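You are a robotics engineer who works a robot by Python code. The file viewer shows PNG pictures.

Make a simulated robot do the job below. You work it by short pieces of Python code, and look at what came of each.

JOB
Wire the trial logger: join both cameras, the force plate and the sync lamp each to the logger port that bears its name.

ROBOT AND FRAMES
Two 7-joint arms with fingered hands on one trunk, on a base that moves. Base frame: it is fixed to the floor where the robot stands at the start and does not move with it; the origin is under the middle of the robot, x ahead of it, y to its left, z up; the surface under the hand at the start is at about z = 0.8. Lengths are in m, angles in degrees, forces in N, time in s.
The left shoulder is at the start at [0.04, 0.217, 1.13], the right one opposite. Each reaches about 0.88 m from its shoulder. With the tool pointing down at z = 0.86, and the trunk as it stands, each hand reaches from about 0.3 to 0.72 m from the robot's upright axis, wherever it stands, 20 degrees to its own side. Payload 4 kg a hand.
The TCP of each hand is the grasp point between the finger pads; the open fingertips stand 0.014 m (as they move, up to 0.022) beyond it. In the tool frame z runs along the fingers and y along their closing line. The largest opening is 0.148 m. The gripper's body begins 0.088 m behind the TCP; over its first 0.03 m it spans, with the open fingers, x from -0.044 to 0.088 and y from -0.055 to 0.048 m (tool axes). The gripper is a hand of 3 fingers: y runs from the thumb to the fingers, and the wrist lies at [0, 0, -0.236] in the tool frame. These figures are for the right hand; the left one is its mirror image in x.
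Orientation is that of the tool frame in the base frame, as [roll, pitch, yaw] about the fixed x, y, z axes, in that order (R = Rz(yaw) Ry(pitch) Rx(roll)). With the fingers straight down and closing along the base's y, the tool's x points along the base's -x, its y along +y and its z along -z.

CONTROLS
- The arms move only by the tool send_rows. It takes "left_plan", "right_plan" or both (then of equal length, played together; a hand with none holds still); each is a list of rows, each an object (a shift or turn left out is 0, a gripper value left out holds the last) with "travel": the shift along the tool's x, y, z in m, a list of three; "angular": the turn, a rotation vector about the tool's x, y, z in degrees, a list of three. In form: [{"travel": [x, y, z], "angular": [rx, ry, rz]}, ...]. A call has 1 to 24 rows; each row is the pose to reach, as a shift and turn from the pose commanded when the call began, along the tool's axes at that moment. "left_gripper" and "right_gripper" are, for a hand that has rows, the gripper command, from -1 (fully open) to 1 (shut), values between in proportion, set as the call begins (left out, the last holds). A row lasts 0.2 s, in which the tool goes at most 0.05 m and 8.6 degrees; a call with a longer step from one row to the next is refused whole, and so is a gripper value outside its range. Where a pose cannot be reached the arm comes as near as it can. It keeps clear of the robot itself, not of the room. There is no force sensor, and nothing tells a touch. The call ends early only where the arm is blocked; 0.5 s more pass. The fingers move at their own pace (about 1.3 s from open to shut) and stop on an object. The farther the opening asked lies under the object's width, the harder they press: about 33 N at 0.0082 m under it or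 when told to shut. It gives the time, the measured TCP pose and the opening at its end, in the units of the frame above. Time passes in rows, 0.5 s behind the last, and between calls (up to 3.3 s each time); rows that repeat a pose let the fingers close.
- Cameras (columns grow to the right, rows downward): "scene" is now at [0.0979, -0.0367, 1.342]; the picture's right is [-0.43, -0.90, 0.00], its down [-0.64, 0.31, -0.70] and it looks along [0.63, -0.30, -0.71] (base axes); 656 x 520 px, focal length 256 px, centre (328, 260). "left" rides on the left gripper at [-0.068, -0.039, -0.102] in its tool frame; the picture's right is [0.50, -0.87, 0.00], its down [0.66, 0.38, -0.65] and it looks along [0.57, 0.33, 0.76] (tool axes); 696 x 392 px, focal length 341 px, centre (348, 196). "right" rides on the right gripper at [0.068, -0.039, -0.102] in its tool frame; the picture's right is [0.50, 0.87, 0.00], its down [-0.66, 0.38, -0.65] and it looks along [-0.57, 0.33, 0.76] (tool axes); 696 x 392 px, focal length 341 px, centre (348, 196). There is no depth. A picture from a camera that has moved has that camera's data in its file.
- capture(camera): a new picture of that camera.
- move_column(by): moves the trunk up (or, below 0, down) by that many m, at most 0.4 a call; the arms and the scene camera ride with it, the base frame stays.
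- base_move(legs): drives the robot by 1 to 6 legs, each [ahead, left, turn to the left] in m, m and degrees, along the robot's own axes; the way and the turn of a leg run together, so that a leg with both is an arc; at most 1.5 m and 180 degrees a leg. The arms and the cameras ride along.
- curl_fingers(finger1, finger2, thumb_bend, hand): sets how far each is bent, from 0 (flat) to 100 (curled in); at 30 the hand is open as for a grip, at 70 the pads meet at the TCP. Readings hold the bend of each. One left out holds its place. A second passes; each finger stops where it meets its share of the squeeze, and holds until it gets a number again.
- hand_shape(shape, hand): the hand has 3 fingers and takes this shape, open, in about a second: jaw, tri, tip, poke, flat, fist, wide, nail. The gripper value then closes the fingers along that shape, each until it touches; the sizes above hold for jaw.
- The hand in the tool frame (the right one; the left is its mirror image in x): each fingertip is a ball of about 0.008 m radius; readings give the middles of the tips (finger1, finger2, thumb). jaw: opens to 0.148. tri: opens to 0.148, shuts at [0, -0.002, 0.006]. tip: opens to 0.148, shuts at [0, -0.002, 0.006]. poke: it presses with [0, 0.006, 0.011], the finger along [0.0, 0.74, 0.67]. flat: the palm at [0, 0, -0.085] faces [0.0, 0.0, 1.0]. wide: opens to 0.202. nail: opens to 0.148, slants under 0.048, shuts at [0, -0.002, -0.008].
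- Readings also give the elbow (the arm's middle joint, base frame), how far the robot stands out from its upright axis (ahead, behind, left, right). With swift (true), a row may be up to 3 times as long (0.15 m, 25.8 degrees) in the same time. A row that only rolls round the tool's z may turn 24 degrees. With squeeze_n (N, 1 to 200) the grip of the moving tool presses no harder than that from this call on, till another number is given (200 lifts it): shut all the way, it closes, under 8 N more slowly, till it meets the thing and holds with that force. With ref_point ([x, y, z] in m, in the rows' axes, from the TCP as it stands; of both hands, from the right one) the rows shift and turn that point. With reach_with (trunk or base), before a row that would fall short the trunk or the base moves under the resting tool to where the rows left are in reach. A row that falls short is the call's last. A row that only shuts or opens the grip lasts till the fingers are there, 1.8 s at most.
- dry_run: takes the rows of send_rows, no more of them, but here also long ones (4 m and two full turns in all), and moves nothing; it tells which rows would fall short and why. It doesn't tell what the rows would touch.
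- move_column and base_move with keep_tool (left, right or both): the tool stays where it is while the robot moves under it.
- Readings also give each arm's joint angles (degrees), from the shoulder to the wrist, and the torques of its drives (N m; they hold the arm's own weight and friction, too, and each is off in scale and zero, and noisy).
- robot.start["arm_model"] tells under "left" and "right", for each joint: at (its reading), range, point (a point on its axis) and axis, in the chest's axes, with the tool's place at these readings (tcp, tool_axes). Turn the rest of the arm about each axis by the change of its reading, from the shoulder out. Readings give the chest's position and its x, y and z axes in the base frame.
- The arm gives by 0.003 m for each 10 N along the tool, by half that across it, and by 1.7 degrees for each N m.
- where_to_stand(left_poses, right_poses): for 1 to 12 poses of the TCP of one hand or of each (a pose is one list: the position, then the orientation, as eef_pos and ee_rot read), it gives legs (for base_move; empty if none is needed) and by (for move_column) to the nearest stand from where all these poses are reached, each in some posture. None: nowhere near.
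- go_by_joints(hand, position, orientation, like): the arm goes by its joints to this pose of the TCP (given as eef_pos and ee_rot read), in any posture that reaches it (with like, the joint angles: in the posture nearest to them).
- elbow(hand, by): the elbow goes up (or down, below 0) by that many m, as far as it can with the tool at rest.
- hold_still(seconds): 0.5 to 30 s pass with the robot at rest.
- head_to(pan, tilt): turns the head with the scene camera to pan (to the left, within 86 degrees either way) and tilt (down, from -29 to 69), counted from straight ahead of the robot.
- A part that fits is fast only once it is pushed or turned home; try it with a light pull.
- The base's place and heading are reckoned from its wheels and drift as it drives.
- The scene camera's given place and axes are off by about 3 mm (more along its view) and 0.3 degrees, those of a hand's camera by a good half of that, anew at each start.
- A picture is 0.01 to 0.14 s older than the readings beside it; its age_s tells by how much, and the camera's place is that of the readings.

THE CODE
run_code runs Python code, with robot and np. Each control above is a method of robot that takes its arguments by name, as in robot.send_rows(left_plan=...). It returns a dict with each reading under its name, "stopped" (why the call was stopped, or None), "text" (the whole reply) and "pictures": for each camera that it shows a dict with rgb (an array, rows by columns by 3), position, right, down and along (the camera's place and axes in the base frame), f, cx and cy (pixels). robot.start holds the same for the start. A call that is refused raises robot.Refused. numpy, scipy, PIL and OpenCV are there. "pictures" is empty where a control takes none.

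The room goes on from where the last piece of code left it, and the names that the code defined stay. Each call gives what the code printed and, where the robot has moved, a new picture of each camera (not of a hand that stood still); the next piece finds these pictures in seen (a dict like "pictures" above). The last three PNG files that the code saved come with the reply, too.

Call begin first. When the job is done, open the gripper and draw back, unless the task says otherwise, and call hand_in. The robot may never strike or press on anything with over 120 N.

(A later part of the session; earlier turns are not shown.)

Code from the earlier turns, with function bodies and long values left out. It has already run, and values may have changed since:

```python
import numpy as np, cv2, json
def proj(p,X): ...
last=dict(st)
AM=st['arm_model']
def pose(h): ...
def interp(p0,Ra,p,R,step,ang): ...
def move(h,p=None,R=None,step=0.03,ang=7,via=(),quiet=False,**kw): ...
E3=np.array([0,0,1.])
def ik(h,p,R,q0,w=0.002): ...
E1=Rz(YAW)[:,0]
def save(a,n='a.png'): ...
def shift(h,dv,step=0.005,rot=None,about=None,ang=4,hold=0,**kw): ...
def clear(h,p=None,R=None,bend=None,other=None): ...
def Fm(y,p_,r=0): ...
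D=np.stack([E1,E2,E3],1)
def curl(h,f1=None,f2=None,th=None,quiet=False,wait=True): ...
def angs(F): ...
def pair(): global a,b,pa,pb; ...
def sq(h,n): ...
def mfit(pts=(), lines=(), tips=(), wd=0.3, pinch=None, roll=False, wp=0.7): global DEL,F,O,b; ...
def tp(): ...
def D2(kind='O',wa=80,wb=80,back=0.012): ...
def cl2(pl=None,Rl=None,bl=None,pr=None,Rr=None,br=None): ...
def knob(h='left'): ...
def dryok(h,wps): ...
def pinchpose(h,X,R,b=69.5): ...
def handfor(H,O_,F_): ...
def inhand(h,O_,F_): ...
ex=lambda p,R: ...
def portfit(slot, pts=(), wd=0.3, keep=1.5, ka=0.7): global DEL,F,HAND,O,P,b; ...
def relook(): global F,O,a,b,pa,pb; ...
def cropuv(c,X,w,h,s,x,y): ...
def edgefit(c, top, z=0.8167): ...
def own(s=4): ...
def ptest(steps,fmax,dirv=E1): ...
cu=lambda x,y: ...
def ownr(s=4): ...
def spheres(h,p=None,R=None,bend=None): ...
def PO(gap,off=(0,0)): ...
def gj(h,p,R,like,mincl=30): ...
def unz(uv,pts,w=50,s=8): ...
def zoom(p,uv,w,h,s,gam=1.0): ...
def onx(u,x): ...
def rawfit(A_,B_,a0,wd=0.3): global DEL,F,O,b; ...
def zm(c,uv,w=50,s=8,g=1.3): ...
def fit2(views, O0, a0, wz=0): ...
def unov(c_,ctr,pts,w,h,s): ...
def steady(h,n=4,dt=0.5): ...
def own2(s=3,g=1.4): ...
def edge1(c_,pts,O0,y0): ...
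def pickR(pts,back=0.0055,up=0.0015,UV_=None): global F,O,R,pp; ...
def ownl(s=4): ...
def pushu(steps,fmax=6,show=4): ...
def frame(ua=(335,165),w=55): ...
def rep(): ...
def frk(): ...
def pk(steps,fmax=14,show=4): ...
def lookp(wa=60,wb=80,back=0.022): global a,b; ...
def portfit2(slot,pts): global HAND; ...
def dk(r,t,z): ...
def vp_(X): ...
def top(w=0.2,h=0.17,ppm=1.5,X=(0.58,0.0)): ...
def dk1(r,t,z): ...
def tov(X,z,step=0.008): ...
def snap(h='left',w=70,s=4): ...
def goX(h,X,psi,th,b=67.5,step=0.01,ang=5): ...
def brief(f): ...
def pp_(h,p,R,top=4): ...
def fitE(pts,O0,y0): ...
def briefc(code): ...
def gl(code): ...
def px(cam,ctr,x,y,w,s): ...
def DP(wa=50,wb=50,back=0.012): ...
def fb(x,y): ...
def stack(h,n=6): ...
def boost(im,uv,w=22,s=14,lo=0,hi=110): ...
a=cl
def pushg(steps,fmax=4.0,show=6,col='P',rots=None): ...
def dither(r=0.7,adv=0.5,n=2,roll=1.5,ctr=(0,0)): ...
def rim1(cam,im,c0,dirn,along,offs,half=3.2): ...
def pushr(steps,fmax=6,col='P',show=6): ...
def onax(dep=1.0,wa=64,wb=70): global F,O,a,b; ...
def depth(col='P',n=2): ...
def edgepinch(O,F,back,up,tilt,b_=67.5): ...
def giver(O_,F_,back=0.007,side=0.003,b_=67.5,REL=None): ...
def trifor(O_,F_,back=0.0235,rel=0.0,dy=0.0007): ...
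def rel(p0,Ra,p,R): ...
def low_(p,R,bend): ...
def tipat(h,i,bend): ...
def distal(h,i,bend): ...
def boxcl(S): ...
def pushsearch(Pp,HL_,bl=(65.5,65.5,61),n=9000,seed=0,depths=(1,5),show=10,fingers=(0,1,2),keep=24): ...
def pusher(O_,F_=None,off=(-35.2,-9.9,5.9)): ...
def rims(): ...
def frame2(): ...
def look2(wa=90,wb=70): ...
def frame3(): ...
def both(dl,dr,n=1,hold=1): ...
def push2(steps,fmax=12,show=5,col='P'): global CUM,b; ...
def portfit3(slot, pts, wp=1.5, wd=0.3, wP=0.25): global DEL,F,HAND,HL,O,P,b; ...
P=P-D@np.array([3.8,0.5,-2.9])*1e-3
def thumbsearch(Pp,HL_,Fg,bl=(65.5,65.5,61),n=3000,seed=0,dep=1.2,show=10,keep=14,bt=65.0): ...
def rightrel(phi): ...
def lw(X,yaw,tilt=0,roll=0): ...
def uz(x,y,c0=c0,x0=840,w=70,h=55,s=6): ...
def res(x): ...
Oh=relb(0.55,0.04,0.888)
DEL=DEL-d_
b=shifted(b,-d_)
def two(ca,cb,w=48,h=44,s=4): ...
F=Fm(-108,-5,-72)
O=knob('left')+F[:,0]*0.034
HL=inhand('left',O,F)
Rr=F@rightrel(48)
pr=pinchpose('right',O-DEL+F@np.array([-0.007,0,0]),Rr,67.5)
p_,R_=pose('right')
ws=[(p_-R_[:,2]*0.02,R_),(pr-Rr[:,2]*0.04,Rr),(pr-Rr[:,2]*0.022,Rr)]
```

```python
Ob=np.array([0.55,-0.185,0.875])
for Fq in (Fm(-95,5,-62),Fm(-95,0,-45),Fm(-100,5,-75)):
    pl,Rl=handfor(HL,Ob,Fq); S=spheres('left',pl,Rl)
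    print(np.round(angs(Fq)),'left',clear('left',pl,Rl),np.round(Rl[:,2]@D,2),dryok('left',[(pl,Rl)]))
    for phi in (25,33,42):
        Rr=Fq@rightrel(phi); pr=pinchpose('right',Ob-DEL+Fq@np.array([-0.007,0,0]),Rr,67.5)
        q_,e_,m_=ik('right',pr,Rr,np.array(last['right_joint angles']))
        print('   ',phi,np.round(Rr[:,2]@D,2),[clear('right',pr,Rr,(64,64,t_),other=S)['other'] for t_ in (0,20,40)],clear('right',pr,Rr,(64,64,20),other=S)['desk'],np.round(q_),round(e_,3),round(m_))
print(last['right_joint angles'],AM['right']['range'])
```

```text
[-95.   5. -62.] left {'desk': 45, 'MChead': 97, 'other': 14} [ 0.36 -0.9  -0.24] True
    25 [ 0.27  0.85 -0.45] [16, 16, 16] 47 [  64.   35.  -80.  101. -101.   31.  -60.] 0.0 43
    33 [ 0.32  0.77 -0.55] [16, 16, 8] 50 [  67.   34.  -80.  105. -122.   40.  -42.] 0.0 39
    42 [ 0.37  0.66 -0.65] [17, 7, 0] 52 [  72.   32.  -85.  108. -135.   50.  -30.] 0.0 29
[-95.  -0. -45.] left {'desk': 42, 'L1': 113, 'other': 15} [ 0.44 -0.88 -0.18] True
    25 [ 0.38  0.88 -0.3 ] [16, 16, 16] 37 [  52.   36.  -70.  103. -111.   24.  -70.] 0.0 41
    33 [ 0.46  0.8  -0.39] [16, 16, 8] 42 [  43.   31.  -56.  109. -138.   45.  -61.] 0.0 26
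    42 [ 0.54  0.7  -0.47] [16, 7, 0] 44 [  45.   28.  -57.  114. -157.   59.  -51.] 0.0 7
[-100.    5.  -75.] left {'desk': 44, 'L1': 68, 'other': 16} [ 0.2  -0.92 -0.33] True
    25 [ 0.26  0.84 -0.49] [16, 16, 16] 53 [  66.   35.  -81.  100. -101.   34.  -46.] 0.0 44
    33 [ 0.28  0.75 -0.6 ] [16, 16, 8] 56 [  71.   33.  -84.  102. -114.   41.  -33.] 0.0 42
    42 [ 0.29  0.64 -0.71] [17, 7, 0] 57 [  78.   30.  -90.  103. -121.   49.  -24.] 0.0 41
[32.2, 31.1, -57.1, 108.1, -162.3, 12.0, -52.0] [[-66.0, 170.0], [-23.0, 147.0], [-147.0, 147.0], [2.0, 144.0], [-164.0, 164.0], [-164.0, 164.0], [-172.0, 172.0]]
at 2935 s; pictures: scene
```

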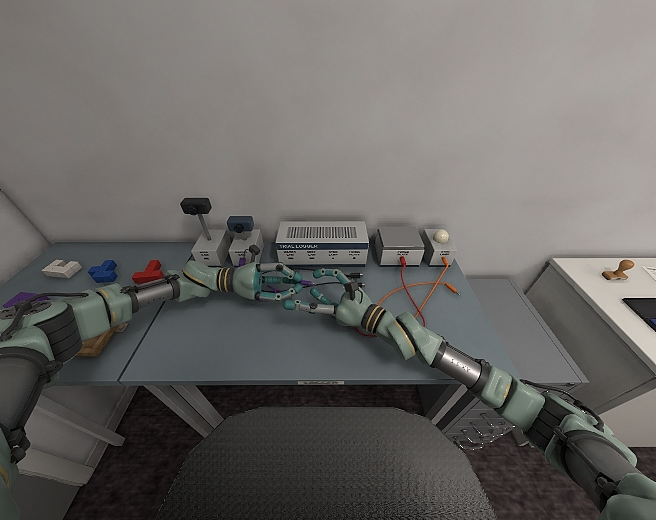

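```python
p_,R_=pose('right'); shift('right',-R_[:,2]*0.05+E3*0.01,step=0.015)
curl('right',61,61,8)
Fq=Fm(-95,5,-62); pl,Rl=handfor(HL,Ob,Fq)
move('left',pl,Rl,step=0.006,ang=3)
O=Ob.copy();F=Fq
Rr=Fq@rightrel(40); pr=pinchpose('right',Ob-DEL+Fq@np.array([-0.0075,0,0]),Rr,67.5)
if gj('right',pr-Rr[:,2]*0.06,Rr,[72,32,-85,108,-130,48,-33],mincl=20):
    move('right',pr-Rr[:,2]*0.024,Rr,step=0.008)
pair(); D2('U',wa=60,wb=55,back=0.014); tp()
```

```text
bend [61.0, 61.0, 16.0] tips [[21.0, 12.2, 5.6], [-20.7, 12.4, 5.9], [-0.2, -113.2, -13.0]]
left at [ 0.5577 -0.1372  0.8742] err mm [2.1 3.1 0.6] deg [-0.2 -0.2 -0.2] q [64.5, 50.1, -91.4, 97.9, -12.0, 19.3, -106.1]
target q [  74.   40.  -82.  115. -129.   51.  -33.] 0.0 min clear {'desk': 40, 'L1': 130, 'other': 39} elbow z 0.873
right [ 0.5205 -0.2202  0.9214] [71.9, 39.8, -78.9, 116.5, -130.4, 53.5, -33.7] [0.2892, -0.625, 1.0556] None
right at [ 0.5351 -0.1954  0.8999] err mm [-0.4  0.8  1. ] deg [-0.3 -0.2 -0. ] q [71.6, 35.2, -81.4, 112.1, -133.4, 51.9, -32.0]
right tips [[14.3, -12.3, 21.2], [14.2, -11.8, -20.5], [-52.7, -119.9, -0.5]] 
left tips [[-48.5, 8.2, 5.7], [-38.8, -1.1, -8.6], [-40.1, -7.6, 9.6]]
at 2947 s; pictures: scene, right, left, a.png
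```

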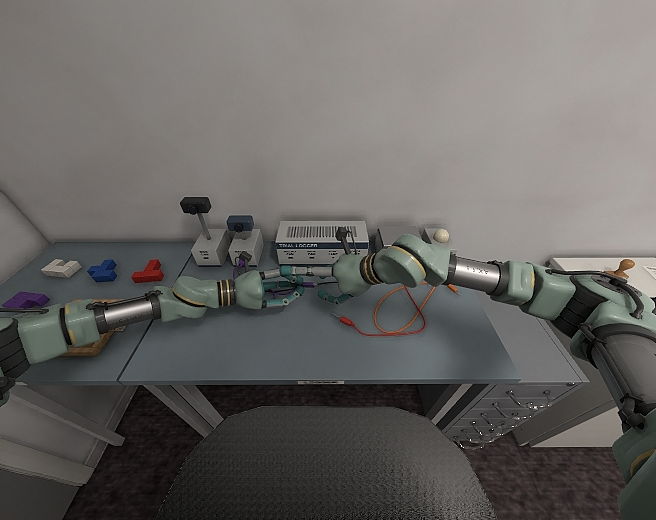

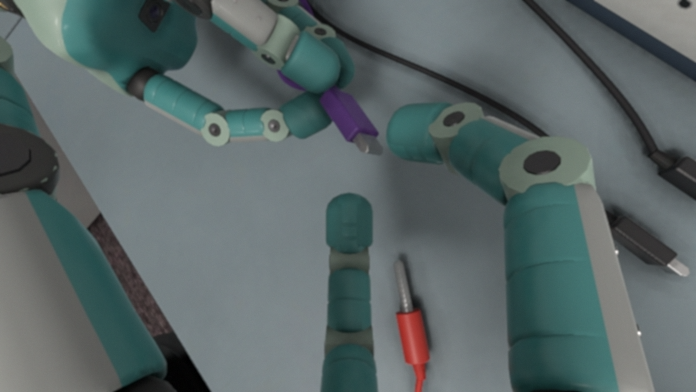

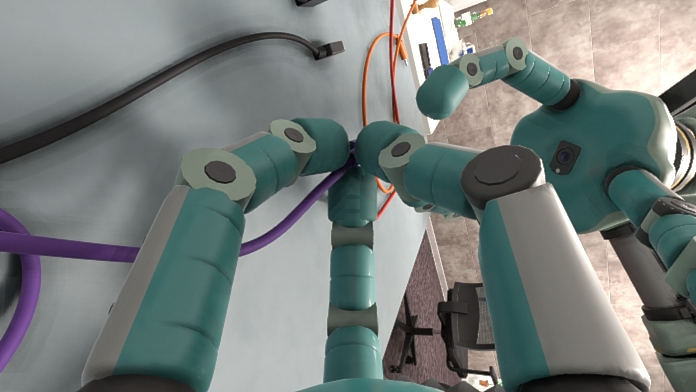

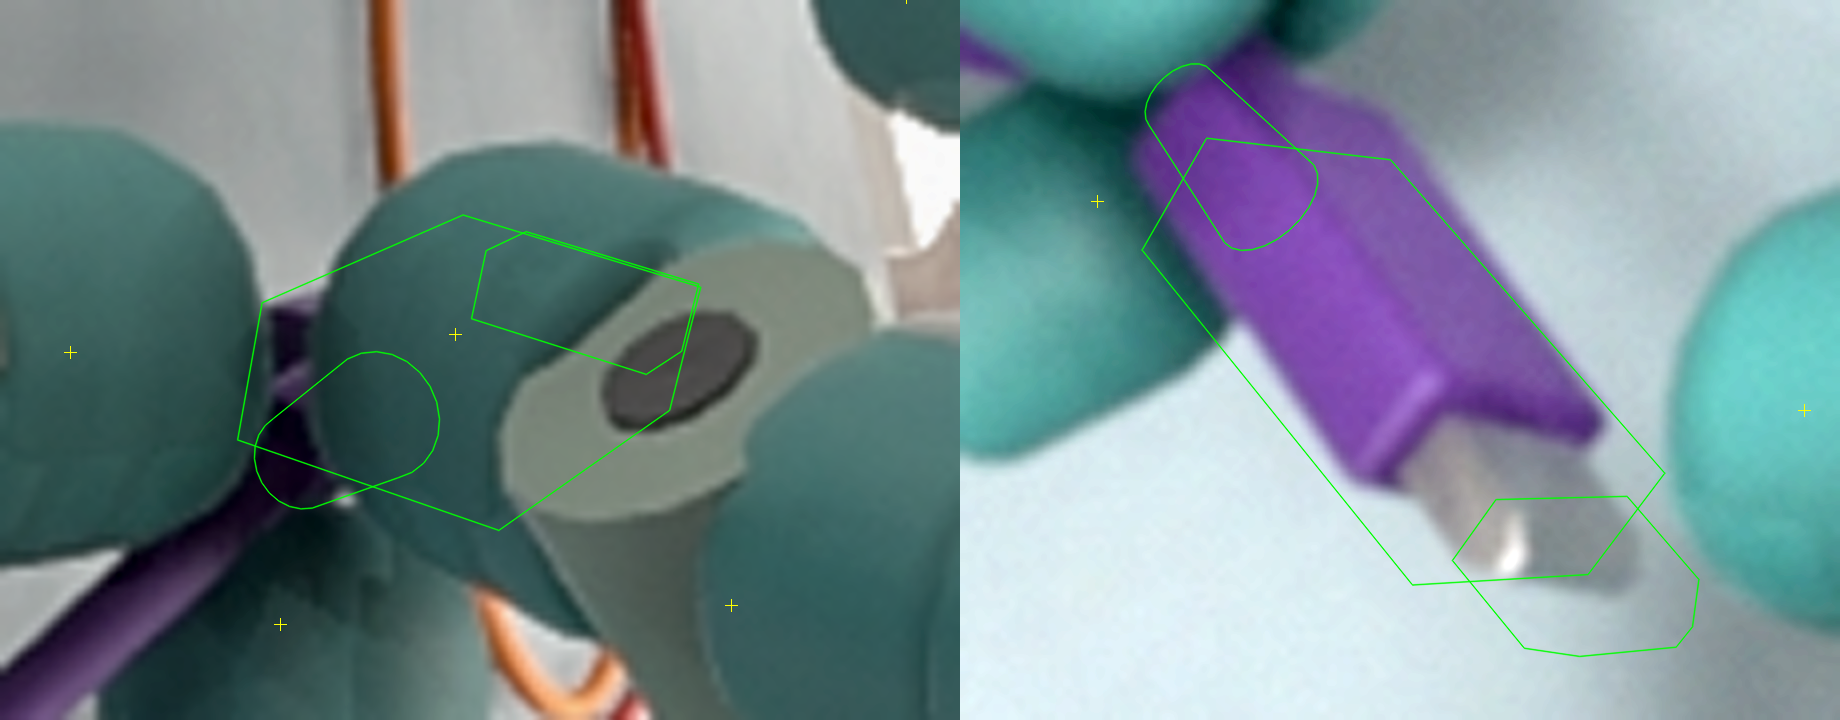

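```python
mfit([(1130,150,(-28,-7.7,-3.7)),(1205,60,(-28,-7.7,3.7)),(1355,478,(0,-7.7,-3.7)),(1443,372,(0,-7.7,3.7)),(1385,110,(-28,7.7,3.7)),(1607,420,(0,7.7,3.7)),(295,465,(-38,0,0),0.7)],tips=[(935,5,0.3)],roll=True,wd=0.5)
Rr=F@rightrel(40); pr=pinchpose('right',O-DEL+F@np.array([-0.0075,0,0]),Rr,67.5)
print(clear('right',pr,Rr,(64,64,8)),np.round(Rr[:,2]@D,2))
move('right',pr-Rr[:,2]*0.02,Rr,step=0.004,quiet=True)
curl('right',63.5,63.5)
move('right',pr,Rr,step=0.004)
pair(); D2('U',wa=60,wb=55,back=0.014); tp()
```

```text
d [-2.1  0.1  1.6] dO [-0.8  4.1  5.2] ypr [-98.3  11.2 -67.2] res [ 0.2  0.3 -0.6 -1.3  0.3  0.  -0.6  0.3 -0.7  0.7  1.   0.3 -0.4 -0.5  0.2  0.7]
right tips [[19.1, -8.7, 18.0], [18.9, -4.1, -23.5], [-34.3, -121.0, -14.8]] 
left tips [[-46.5, 7.7, 5.3], [-35.7, 1.1, -9.7], [-36.2, -7.3, 7.7]]
{'desk': 58, 'L1': 107, 'other': 10} [ 0.34  0.59 -0.73]
bend [63.0, 63.0, 17.0] tips [[18.7, 9.5, 5.5], [-18.3, 10.7, 6.0], [-0.2, -113.2, -13.0]]
right at [ 0.5477 -0.1766  0.8867] err mm [-0.6 -0.6  0. ] deg [-0.1 -0.2 -0.4] q [75.0, 28.5, -83.9, 106.6, -134.2, 60.4, -28.2]
right tips [[-3.9, 2.0, 18.7], [-3.8, 3.3, -18.3], [-69.2, -103.6, 0.2]] 
left tips [[-46.7, 7.6, 5.2], [-36.6, 2.0, -10.4], [-36.4, -7.4, 7.7]]
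at 2952 s; pictures: scene, right, a.png
```

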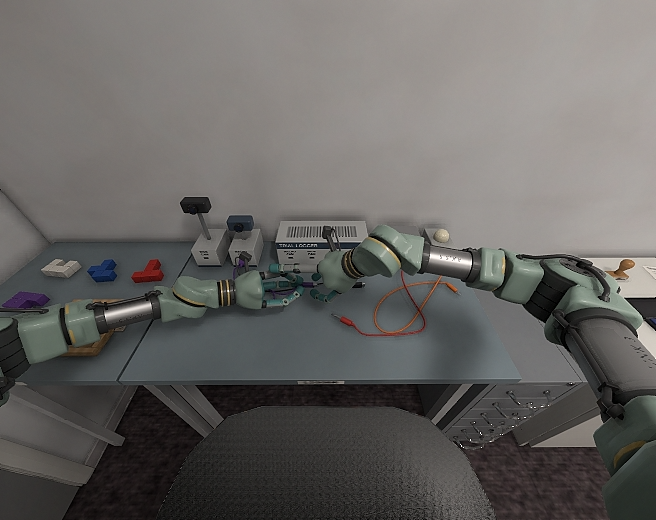

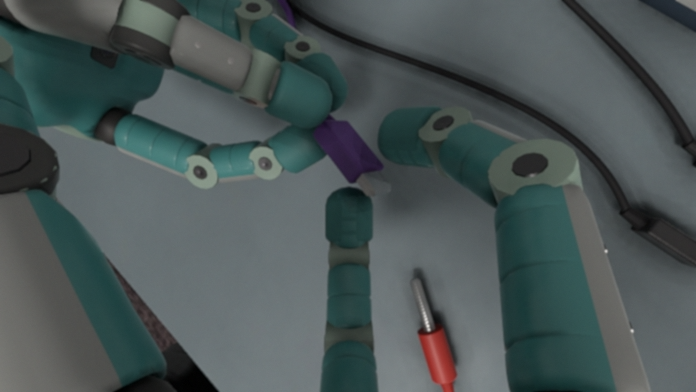

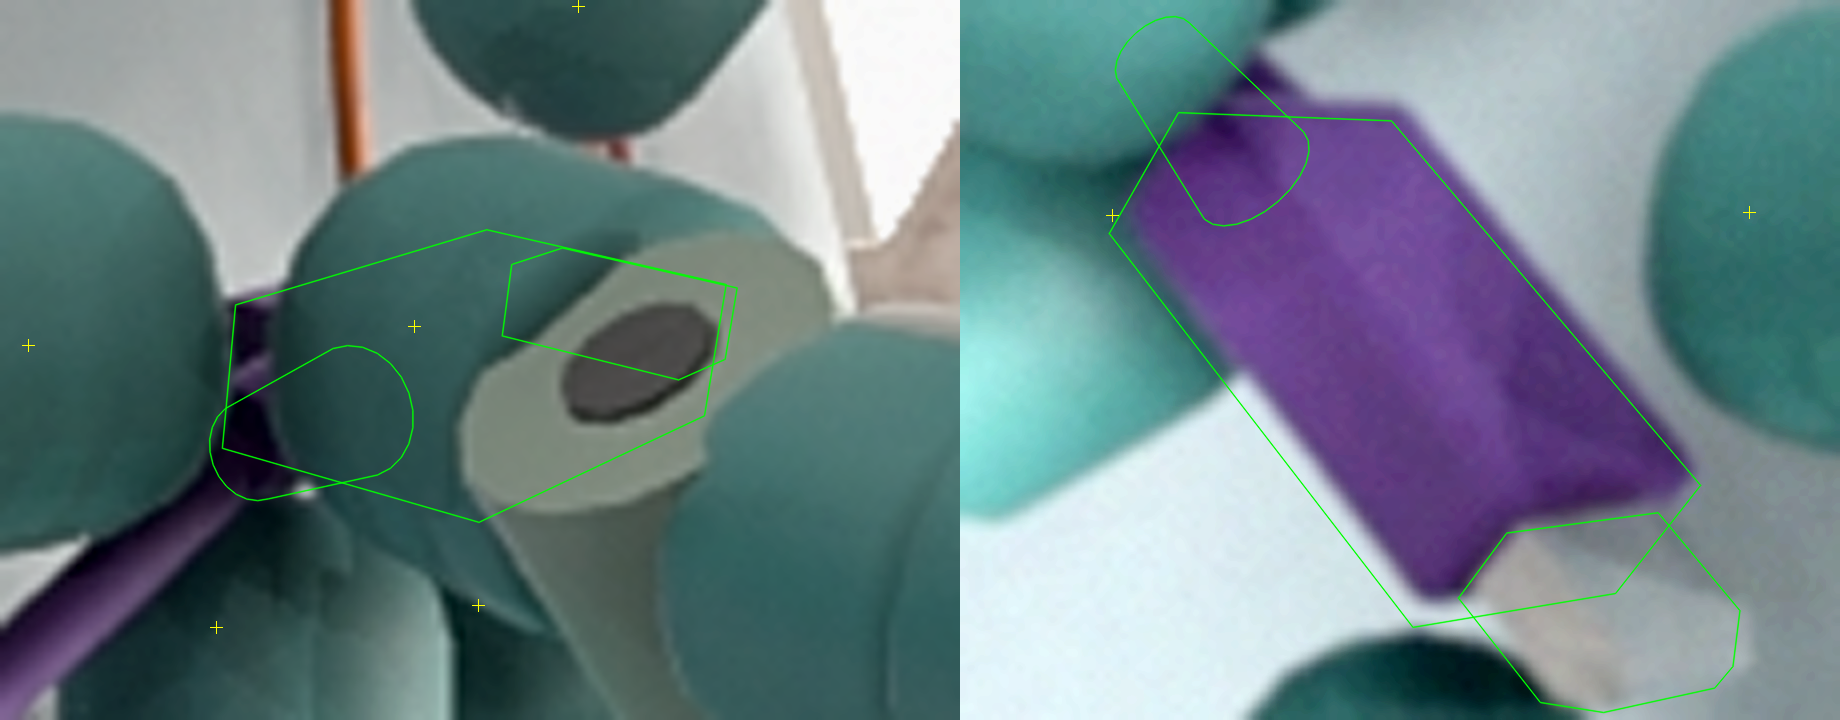

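```python
cb=proj(b,O-F[:,0]*0.012); ca=proj(a,O-F[:,0]*0.02)
ims=[]
for v in (66.5,69.0):
    curl('right',v,v); ims.append(two(ca,cb,w=58,h=50))
curl('left',64,64,64); ims.append(two(ca,cb,w=58,h=50))
p_,R_=pose('left'); shift('left',-R_[:,2]*0.022,step=0.004); ims.append(two(ca,cb,w=58,h=50))
save(np.hstack(ims),'b.png')
pair(); D2('U',wa=60,wb=55,back=0.014); tp()
```

```text
bend [65.0, 66.0, 17.0] tips [[14.2, 8.2, 5.3], [-13.8, 7.5, 4.7], [-0.2, -113.2, -13.0]]
bend [67.0, 68.0, 17.0] tips [[10.6, 6.5, 6.7], [-9.8, 5.1, 7.0], [-0.2, -113.2, -13.0]]
bend [64.0, 64.0, 64.0] tips [[-16.2, 9.1, 6.0], [16.3, 8.3, 5.9], [-0.6, -18.9, 6.2]]
right tips [[-7.0, 0.5, 10.6], [-8.3, -0.3, -9.8], [-69.3, -103.6, 0.0]] 
left tips [[-67.8, 2.2, 1.5], [-50.3, -9.1, -23.5], [-49.7, -24.1, 4.9]]
at 2964 s; pictures: scene, right, left, b.png, a.png
```

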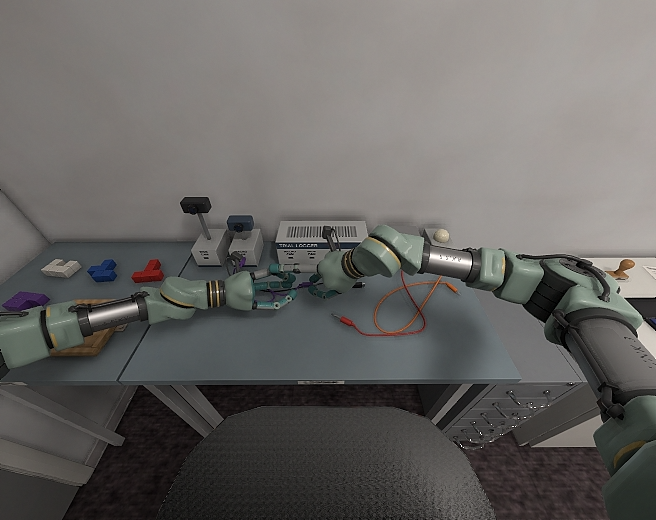

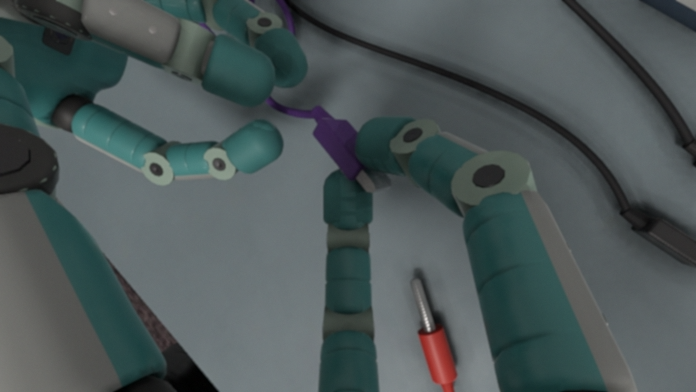

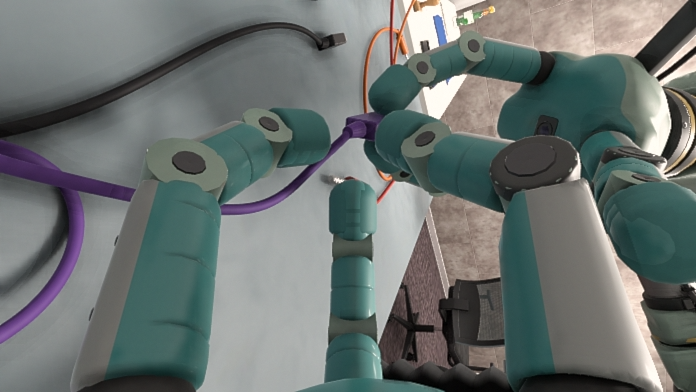

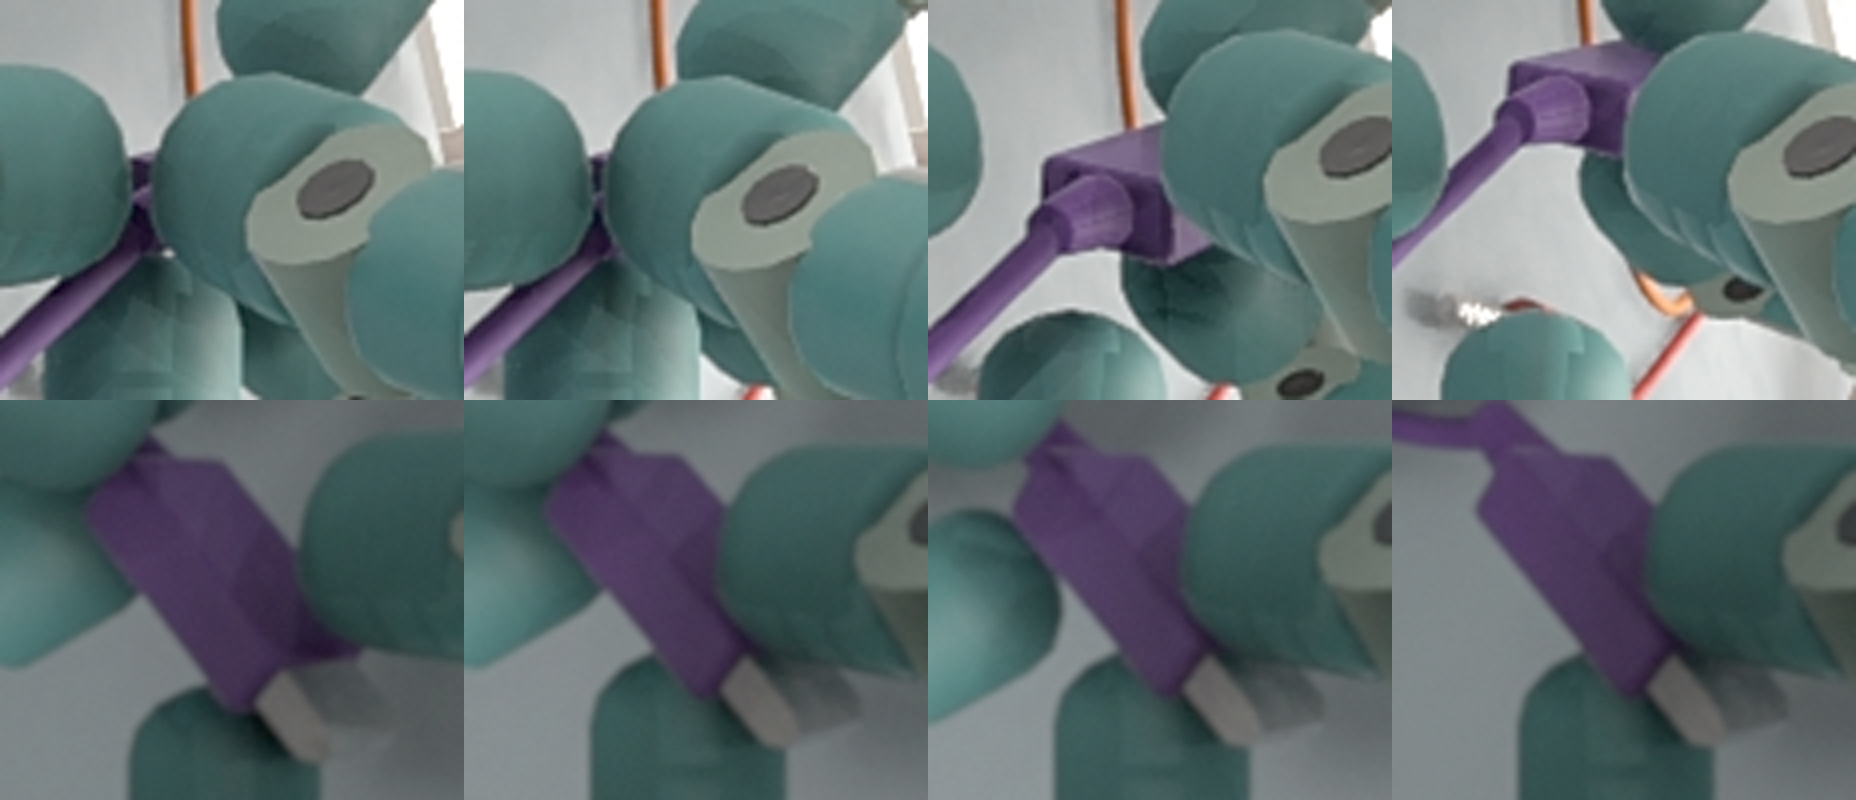

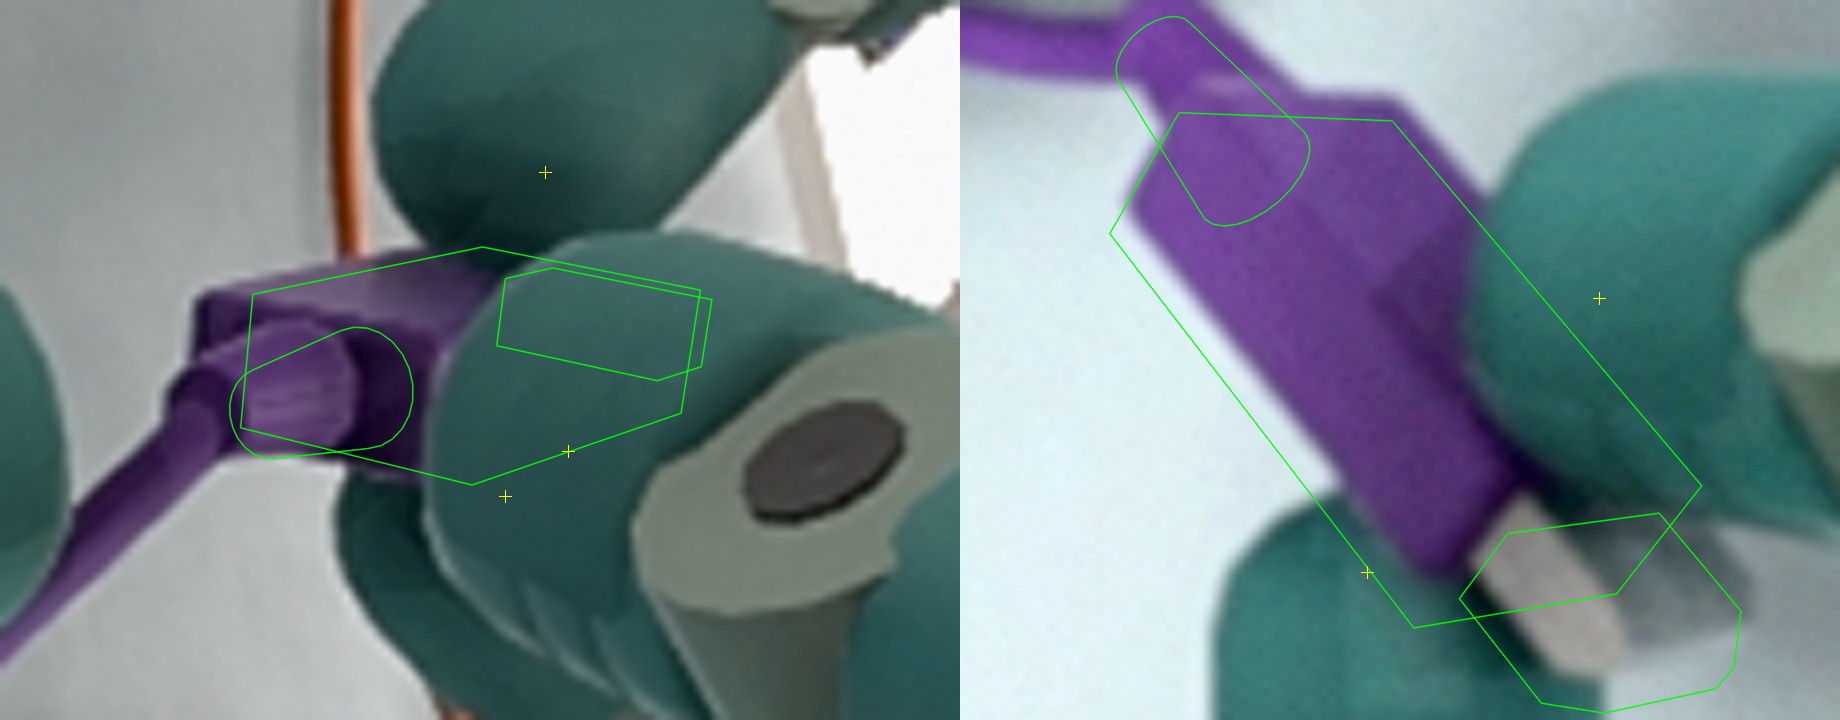

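```python
mfit([(1122,203,(-28,-7.7,-3.7)),(1428,585,(0,-7.7,-3.7)),(1520,455,(0,-7.7,3.7)),(1398,95,(-28,7.7,3.7)),(1165,25,(-38,0,0),0.5),(195,292,(-28,7.7,3.7)),(440,325,(-28,-7.7,3.7),0.5),(195,405,(-38,0,0),0.7)],roll=True,wd=0.7)
HR=inhand('right',O,F)
def jawrel(t):
    t=np.radians(t); y=np.array([0,1.,0]); z=np.array([np.cos(t),0,-np.sin(t)]); return np.stack([np.cross(y,z),y,z],1)
def jawfor(O_,F_,back=0.021,t=18,dy=0.0095):
    R_=F_@jawrel(t); return O_-F_[:,0]*back-R_@np.array([0,-dy,0.006]),R_
Fh=Fm(-85,0,-10)
pr,Rr=handfor(HR,Oh,Fh); pr=pr-DEL
print('right',clear('right',pr,Rr),dryok('right',[(pr,Rr)]))
T=spheres('right',pr+DEL,Rr)
for t_ in (14,18,22):
    pl,Rl=jawfor(Oh,Fh,0.021,t_)
    S=spheres('left',pl,Rl,(69.5,69.5,61)); dm=np.linalg.norm(S[:,None,:3]-T[None,:,:3],axis=2)
    q_,e_,m_=ik('left',pl,Rl,np.array(last['left_joint angles'])+[0,0,0,0,0,0,70])
    print(t_,clear('left',pl,Rl,(69.5,69.5,61),other=T),np.round(dm[[11,23,35]][:,[11,23]]*1e3).tolist(),np.round(q_),round(e_,3))
    pl,Rl=jawfor(P-E1*0.0095,D,0.021,t_)
    q_,e_,m_=ik('left',pl,Rl,np.array([68,27,-100,101,20,-93,30.]))
    print('   port',clear('left',pl,Rl,(69,69,61)),np.round(q_),round(e_,3),round(m_))
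```

```text
d [ 0.5  0.5 -0.9] dO [ 2.5  1.6 -2.1] ypr [-97.1  12.1 -68.4] res [ 0.8 -0.6  0.8 -1.2 -0.9  1.1 -0.7  0.5 -0.   0.3  0.2 -0.3 -1.1  0.6  0.8 -0. ]
right tips [[-5.0, -1.2, 9.5], [-6.8, -1.7, -10.9], [-66.8, -105.6, -1.3]] 
left tips [[-65.3, -0.6, 1.9], [-48.4, -11.4, -23.7], [-46.9, -26.8, 4.3]]
right {'desk': 39, 'L1': 129, 'other': 27} True
14 {'desk': 45, 'L1': 97, 'other': 3} [[25.0, 32.0], [33.0, 28.0], [24.0, 24.0]] [  42.   30.  -35.   79.  -90.   80. -172.] 0.089
   port {'desk': 1, 'L1': 21, 'other': 4} [  69.   28. -107.  101.   12.  -90. -134.] 0.0 38
18 {'desk': 49, 'L1': 96, 'other': 3} [[24.0, 32.0], [33.0, 29.0], [24.0, 24.0]] [  45.   31.  -39.   78.  -90.   81. -172.] 0.024
   port {'desk': 5, 'L1': 21, 'other': 9} [  72.   29. -108.  102.   18.  -89. -135.] 0.0 37
22 {'desk': 52, 'L1': 95, 'other': 3} [[24.0, 32.0], [33.0, 29.0], [24.0, 24.0]] [  51.   34.  -48.   78.  -85.   77. -170.] 0.0
   port {'desk': 9, 'L1': 20, 'other': 14} [  75.   28. -109.  103.   23.  -88. -137.] 0.0 35
at 2964 s; pictures: scene
```

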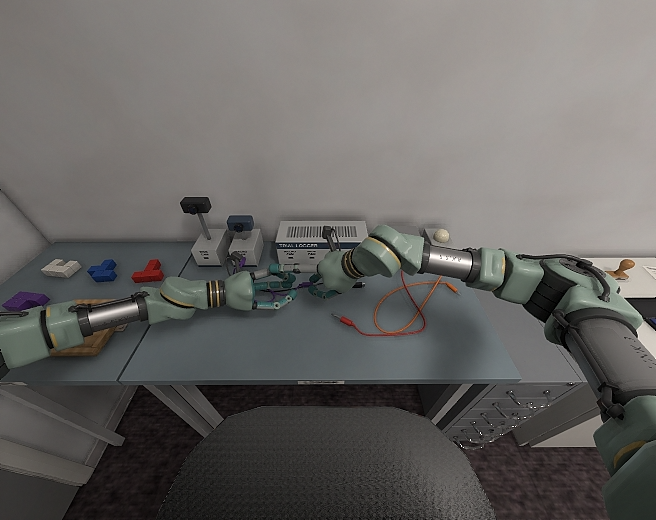

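```python
Oh2=np.array([0.55,-0.185,0.878])
for Fq in (Fm(-85,0,-65),Fm(-75,0,-65),Fm(-75,0,-50),Fm(-85,5,-65),Fm(-75,-5,-65)):
    pr,Rr=handfor(HR,Oh2,Fq); pr=pr-DEL; T=spheres('right',pr+DEL,Rr)
    pl,Rl=jawfor(Oh2,Fq,0.021,18)
    q_,e_,m_=ik('left',pl,Rl,np.array(last['left_joint angles']))
    qr,er,mr=ik('right',pr,Rr,np.array(last['right_joint angles']))
    print(np.round(angs(Fq)),clear('left',pl,Rl,(69.5,69.5,61),other=T),np.round(q_),round(e_,3),np.round(Rl[:,2]@D,2),'| right',np.round(qr),round(er,3))
print(last['left_joint angles'])
```

```text
[-85.  -0. -65.] {'desk': 28, 'MC': 45, 'other': 3} [  53.   24.  -51.   52.  -76.  100. -149.] 0.0 [-0.2  -0.97 -0.13] | right [  70.   34.  -83.  100. -104.   40.  -58.] 0.0
[-75.  -0. -65.] {'desk': 28, 'L1': 83, 'other': 3} [  43.   29.  -43.   69.  -76.   82. -133.] 0.0 [-0.02 -0.99 -0.13] | right [ 69.  32. -78.  92. -89.  50. -85.] 0.0
[-75.  -0. -50.] {'desk': 28, 'L1': 91, 'other': 3} [  43.   31.  -42.   75.  -79.   77. -140.] 0.0 [ 0.02 -0.98 -0.2 ] | right [ 65.  36. -79.  99. -94.  35. -86.] 0.0
[-85.   5. -65.] {'desk': 22, 'MC': 40, 'other': 3} [  52.   22.  -49.   47.  -76.  104. -156.] 0.0 [-0.2  -0.98 -0.05] | right [  74.   33.  -85.  101. -109.   44.  -53.] 0.0
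[-75.  -5. -65.] {'desk': 35, 'L1': 86, 'other': 3} [  47.   32.  -48.   72.  -76.   78. -127.] 0.0 [-0.03 -0.98 -0.21] | right [ 64.  32. -74.  90. -84.  50. -91.] 0.0
[65.3, 53.3, -91.9, 100.0, -12.8, 20.4, -105.6]
at 2964 s; pictures: none, as the robot has not moved
```

```python
curl('left',60,60,52)
p_,R_=pose('left'); shift('left',-R_[:,2]*0.03+E3*0.008,step=0.008)
Fq=Fm(-75,-3,-62)
pr,Rr=handfor(HR,Oh2,Fq); pr=pr-DEL
pl,Rl=jawfor(Oh2,Fq,0.075,18); pl=pl+E3*0.006
print(dryok('right',[(pr,Rr)]),dryok('left',[(pl,Rl)]),clear('left',pl,Rl))
move('right',pr,Rr,step=0.006,ang=3)
move('left',pl,Rl,step=0.008,ang=4)
O=Oh2.copy();F=Fq
pair(); D2('U',wa=65,wb=55,back=0.016); tp(); print(last['left_elbow'])
```

```text
bend [60.0, 60.0, 52.0] tips [[-21.3, 12.6, 5.9], [22.0, 13.1, 6.2], [0.4, -40.5, 5.5]]
True True {'desk': 34, 'L1': 95, 'other': 7}
right at [ 0.5434 -0.1855  0.8847] err mm [ 0.1  1.1 -2.8] deg [-0.1  0.4  0.2] q [65.0, 33.0, -74.9, 93.7, -88.6, 47.2, -87.2]
left at [ 0.5431 -0.1054  0.8806] err mm [ 1.  -1.2 -0.1] deg [-0.4  0.1  0.1] q [64.0, 45.5, -85.6, 75.9, -34.3, 66.9, -149.2]
right tips [[-6.2, 1.5, 8.3], [-7.9, 0.8, -12.1], [-67.8, -103.1, -1.7]] 
left tips [[-66.6, 16.5, 23.5], [-79.5, 16.9, -17.8], [-73.8, -36.7, 3.2]]
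[0.3374, 0.2605, 1.0219]
at 2974 s; pictures: scene, right, left, a.png
```

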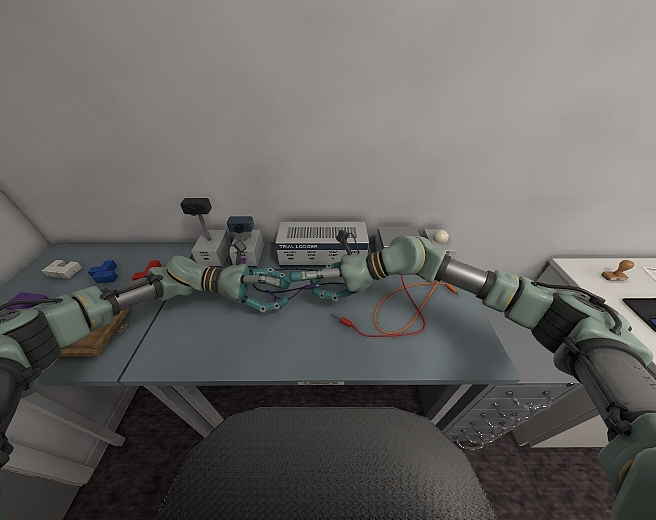

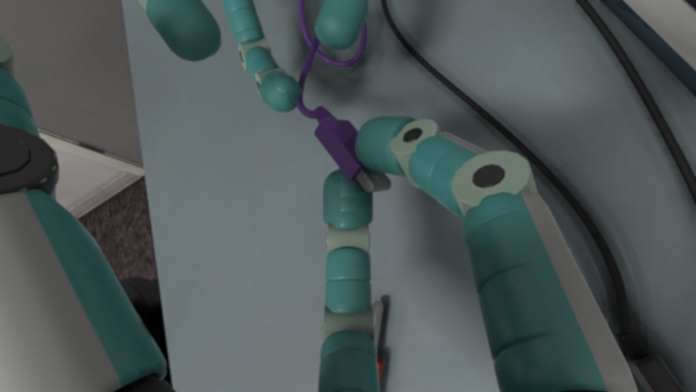

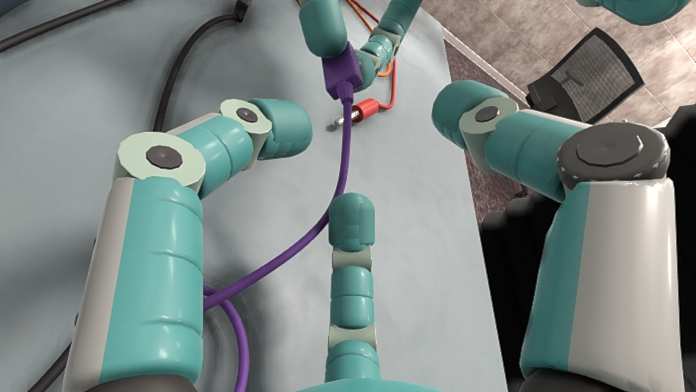

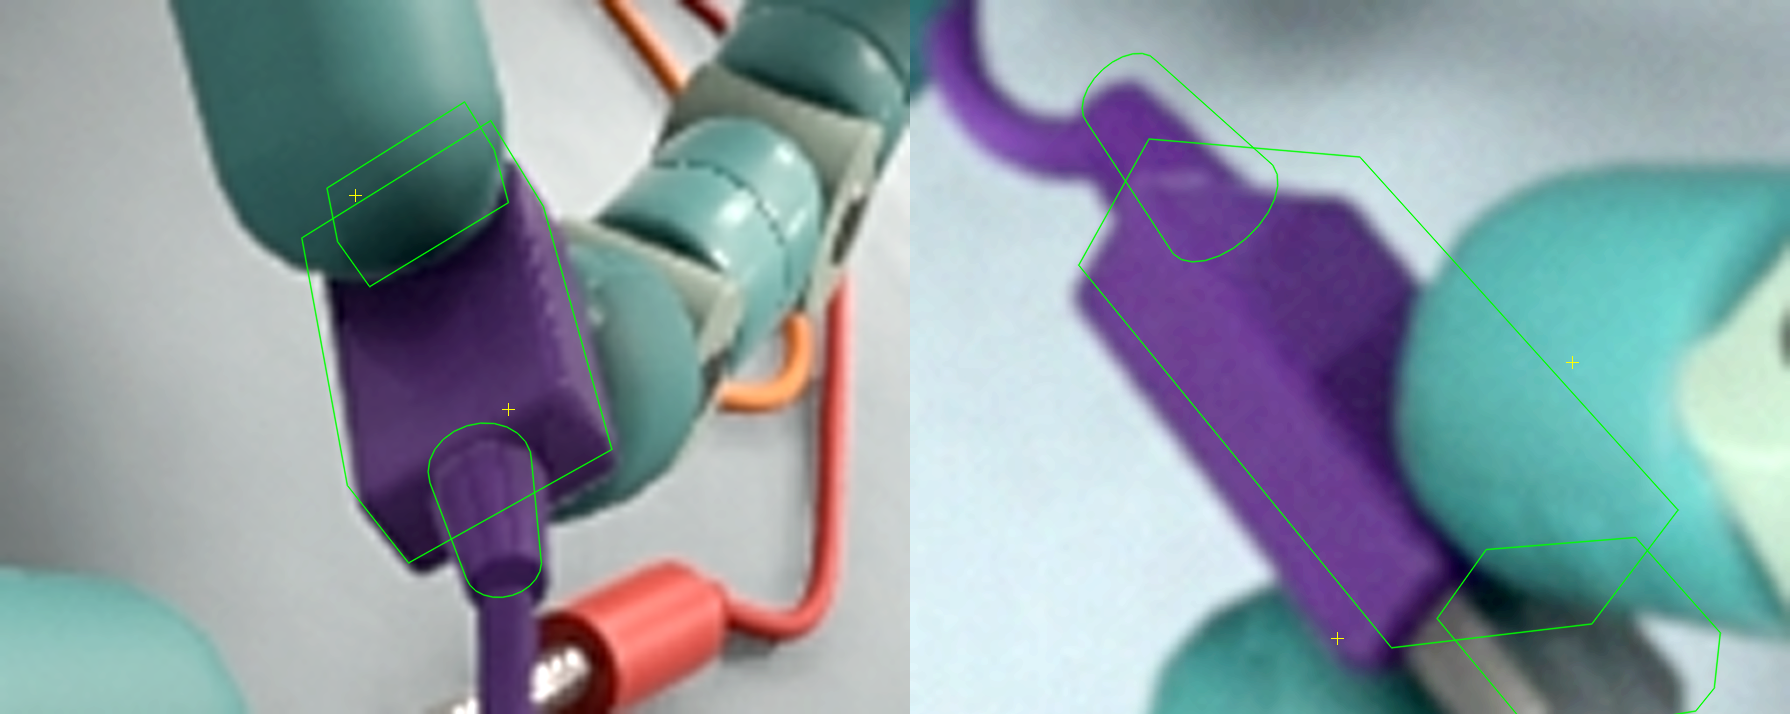

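```python
mfit([(358,495,(-28,7.7,3.7)),(420,575,(-28,7.7,-3.7)),(618,465,(-28,-7.7,-3.7)),(565,385,(-28,-7.7,3.7),0.5),(510,162,(0,-7.7,3.7)),(505,580,(-38,0,0),0.7),
      (1073,297,(-28,-7.7,-3.7)),(1365,678,(0,-7.7,-3.7)),(1455,565,(0,-7.7,3.7)),(1350,198,(-28,7.7,3.7)),(1115,110,(-38,0,0),0.5)],roll=True,wd=0.4)
curl('left',64,64,54)
pl,Rl=jawfor(O,F,0.045,18); print(clear('left',pl,Rl))
move('left',pl,Rl,step=0.005,ang=3)
pair(); D2('U',wa=65,wb=65,back=0.025); tp()
```

```text
d [-0.2 -1.2  0.5] dO [-2.6 -1.3 -1.6] ypr [-77.   -3.1 -61.9] res [ 0.8  0.8 -0.1 -0.3 -0.7  0.5 -0.1  0.3 -0.2 -1.2  0.3  0.1  0.5 -1.   0.5  0.3 -0.6  0.9 -0.5 -0.5  0.3  0.5]
right tips [[-6.3, 0.8, 11.2], [-7.4, 0.0, -9.2], [-66.0, -104.7, -0.5]] 
left tips [[-68.5, 15.5, 24.5], [-80.1, 15.7, -17.2], [-74.3, -37.7, 4.1]]
bend [64.0, 64.0, 54.0] tips [[-17.5, 10.6, 6.2], [16.9, 9.9, 5.8], [0.0, -37.7, 5.1]]
{'desk': 28, 'L1': 91, 'other': 22}
left at [ 0.546  -0.1326  0.8704] err mm [-0.4  2.3 -1.3] deg [0.2 0.  0.2] q [64.4, 41.0, -86.2, 72.6, -35.9, 67.4, -148.7]
right tips [[-5.9, 0.6, 11.3], [-7.0, -0.1, -9.2], [-65.6, -104.8, -0.8]] 
left tips [[-42.0, 21.3, 15.9], [-52.9, 20.5, -16.8], [-48.1, -27.1, -0.5]]
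at 2982 s; pictures: scene, left, a.png
```

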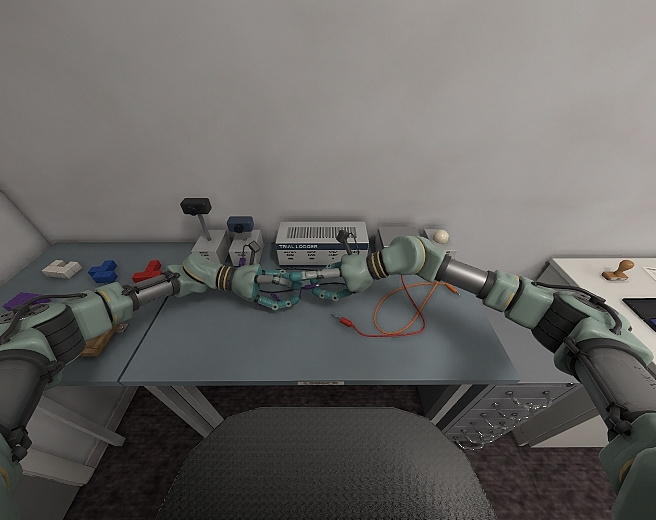

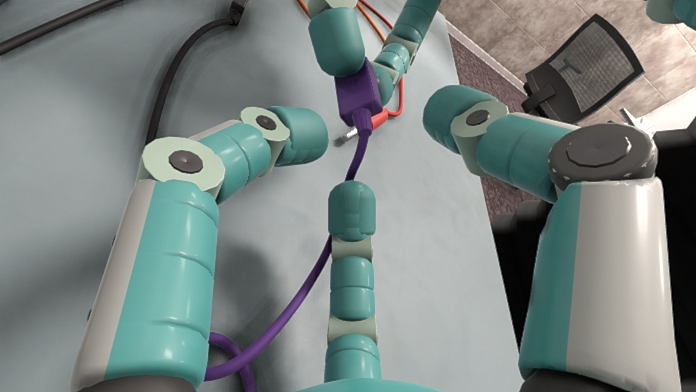

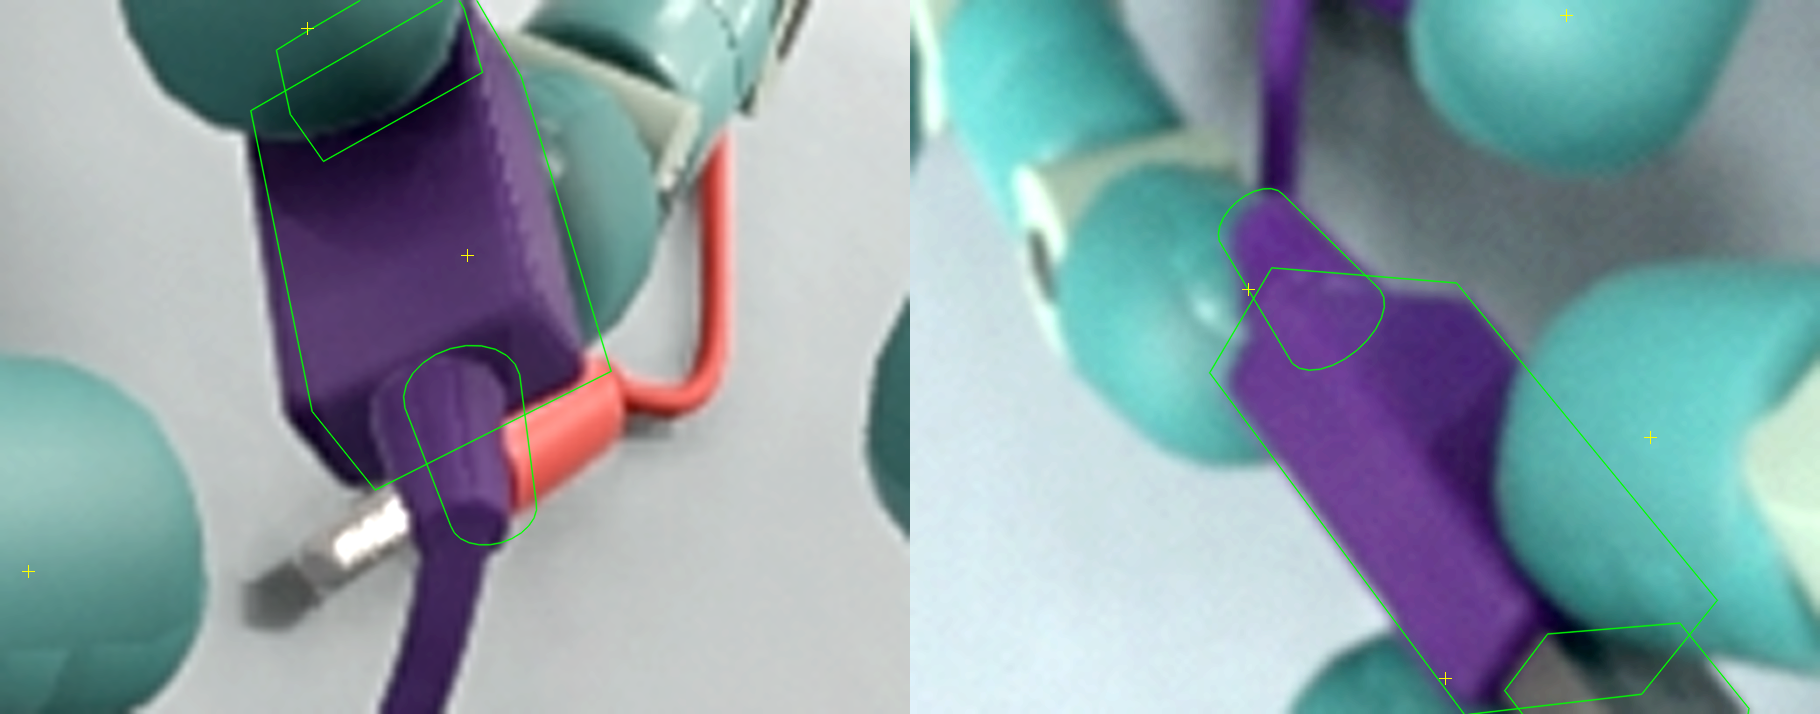

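```python
O=O+F@np.array([0,0.001,0.0003])
pl,Rl=jawfor(O,F,0.0215,18,dy=0.0145); print(clear('left',pl,Rl),cl2(pl=pl,Rl=Rl))
sq('left',16)
move('left',pl,Rl,step=0.004,ang=3)
curl('left',68,68)
curl('left',73,73)
pair(); D2('U',wa=65,wb=65,back=0.02); tp()
```

```text
{'desk': 22, 'L1': 83, 'other': 9} (np.float64(6.9), 11, 11)
left at [ 0.5514 -0.1585  0.8661] err mm [-1.2 -1.1  0.8] deg [-0.1 -0.1 -0.3] q [64.1, 37.1, -85.7, 69.8, -36.3, 67.0, -148.7]
bend [68.0, 67.0, 54.0] tips [[-9.5, 6.1, 5.4], [11.4, 7.1, 6.7], [0.0, -37.7, 5.1]]
bend [73.0, 71.0, 54.0] tips [[-2.9, 0.9, 2.1], [8.2, 0.7, 4.7], [0.0, -37.7, 5.1]]
right tips [[-6.6, -1.2, 9.9], [-5.5, -1.2, -8.7], [-65.1, -105.1, -1.1]] 
left tips [[-23.9, 13.9, 4.3], [-24.8, 13.8, -7.1], [-22.1, -24.7, 0.4]]
at 2989 s; pictures: scene, left, a.png
```

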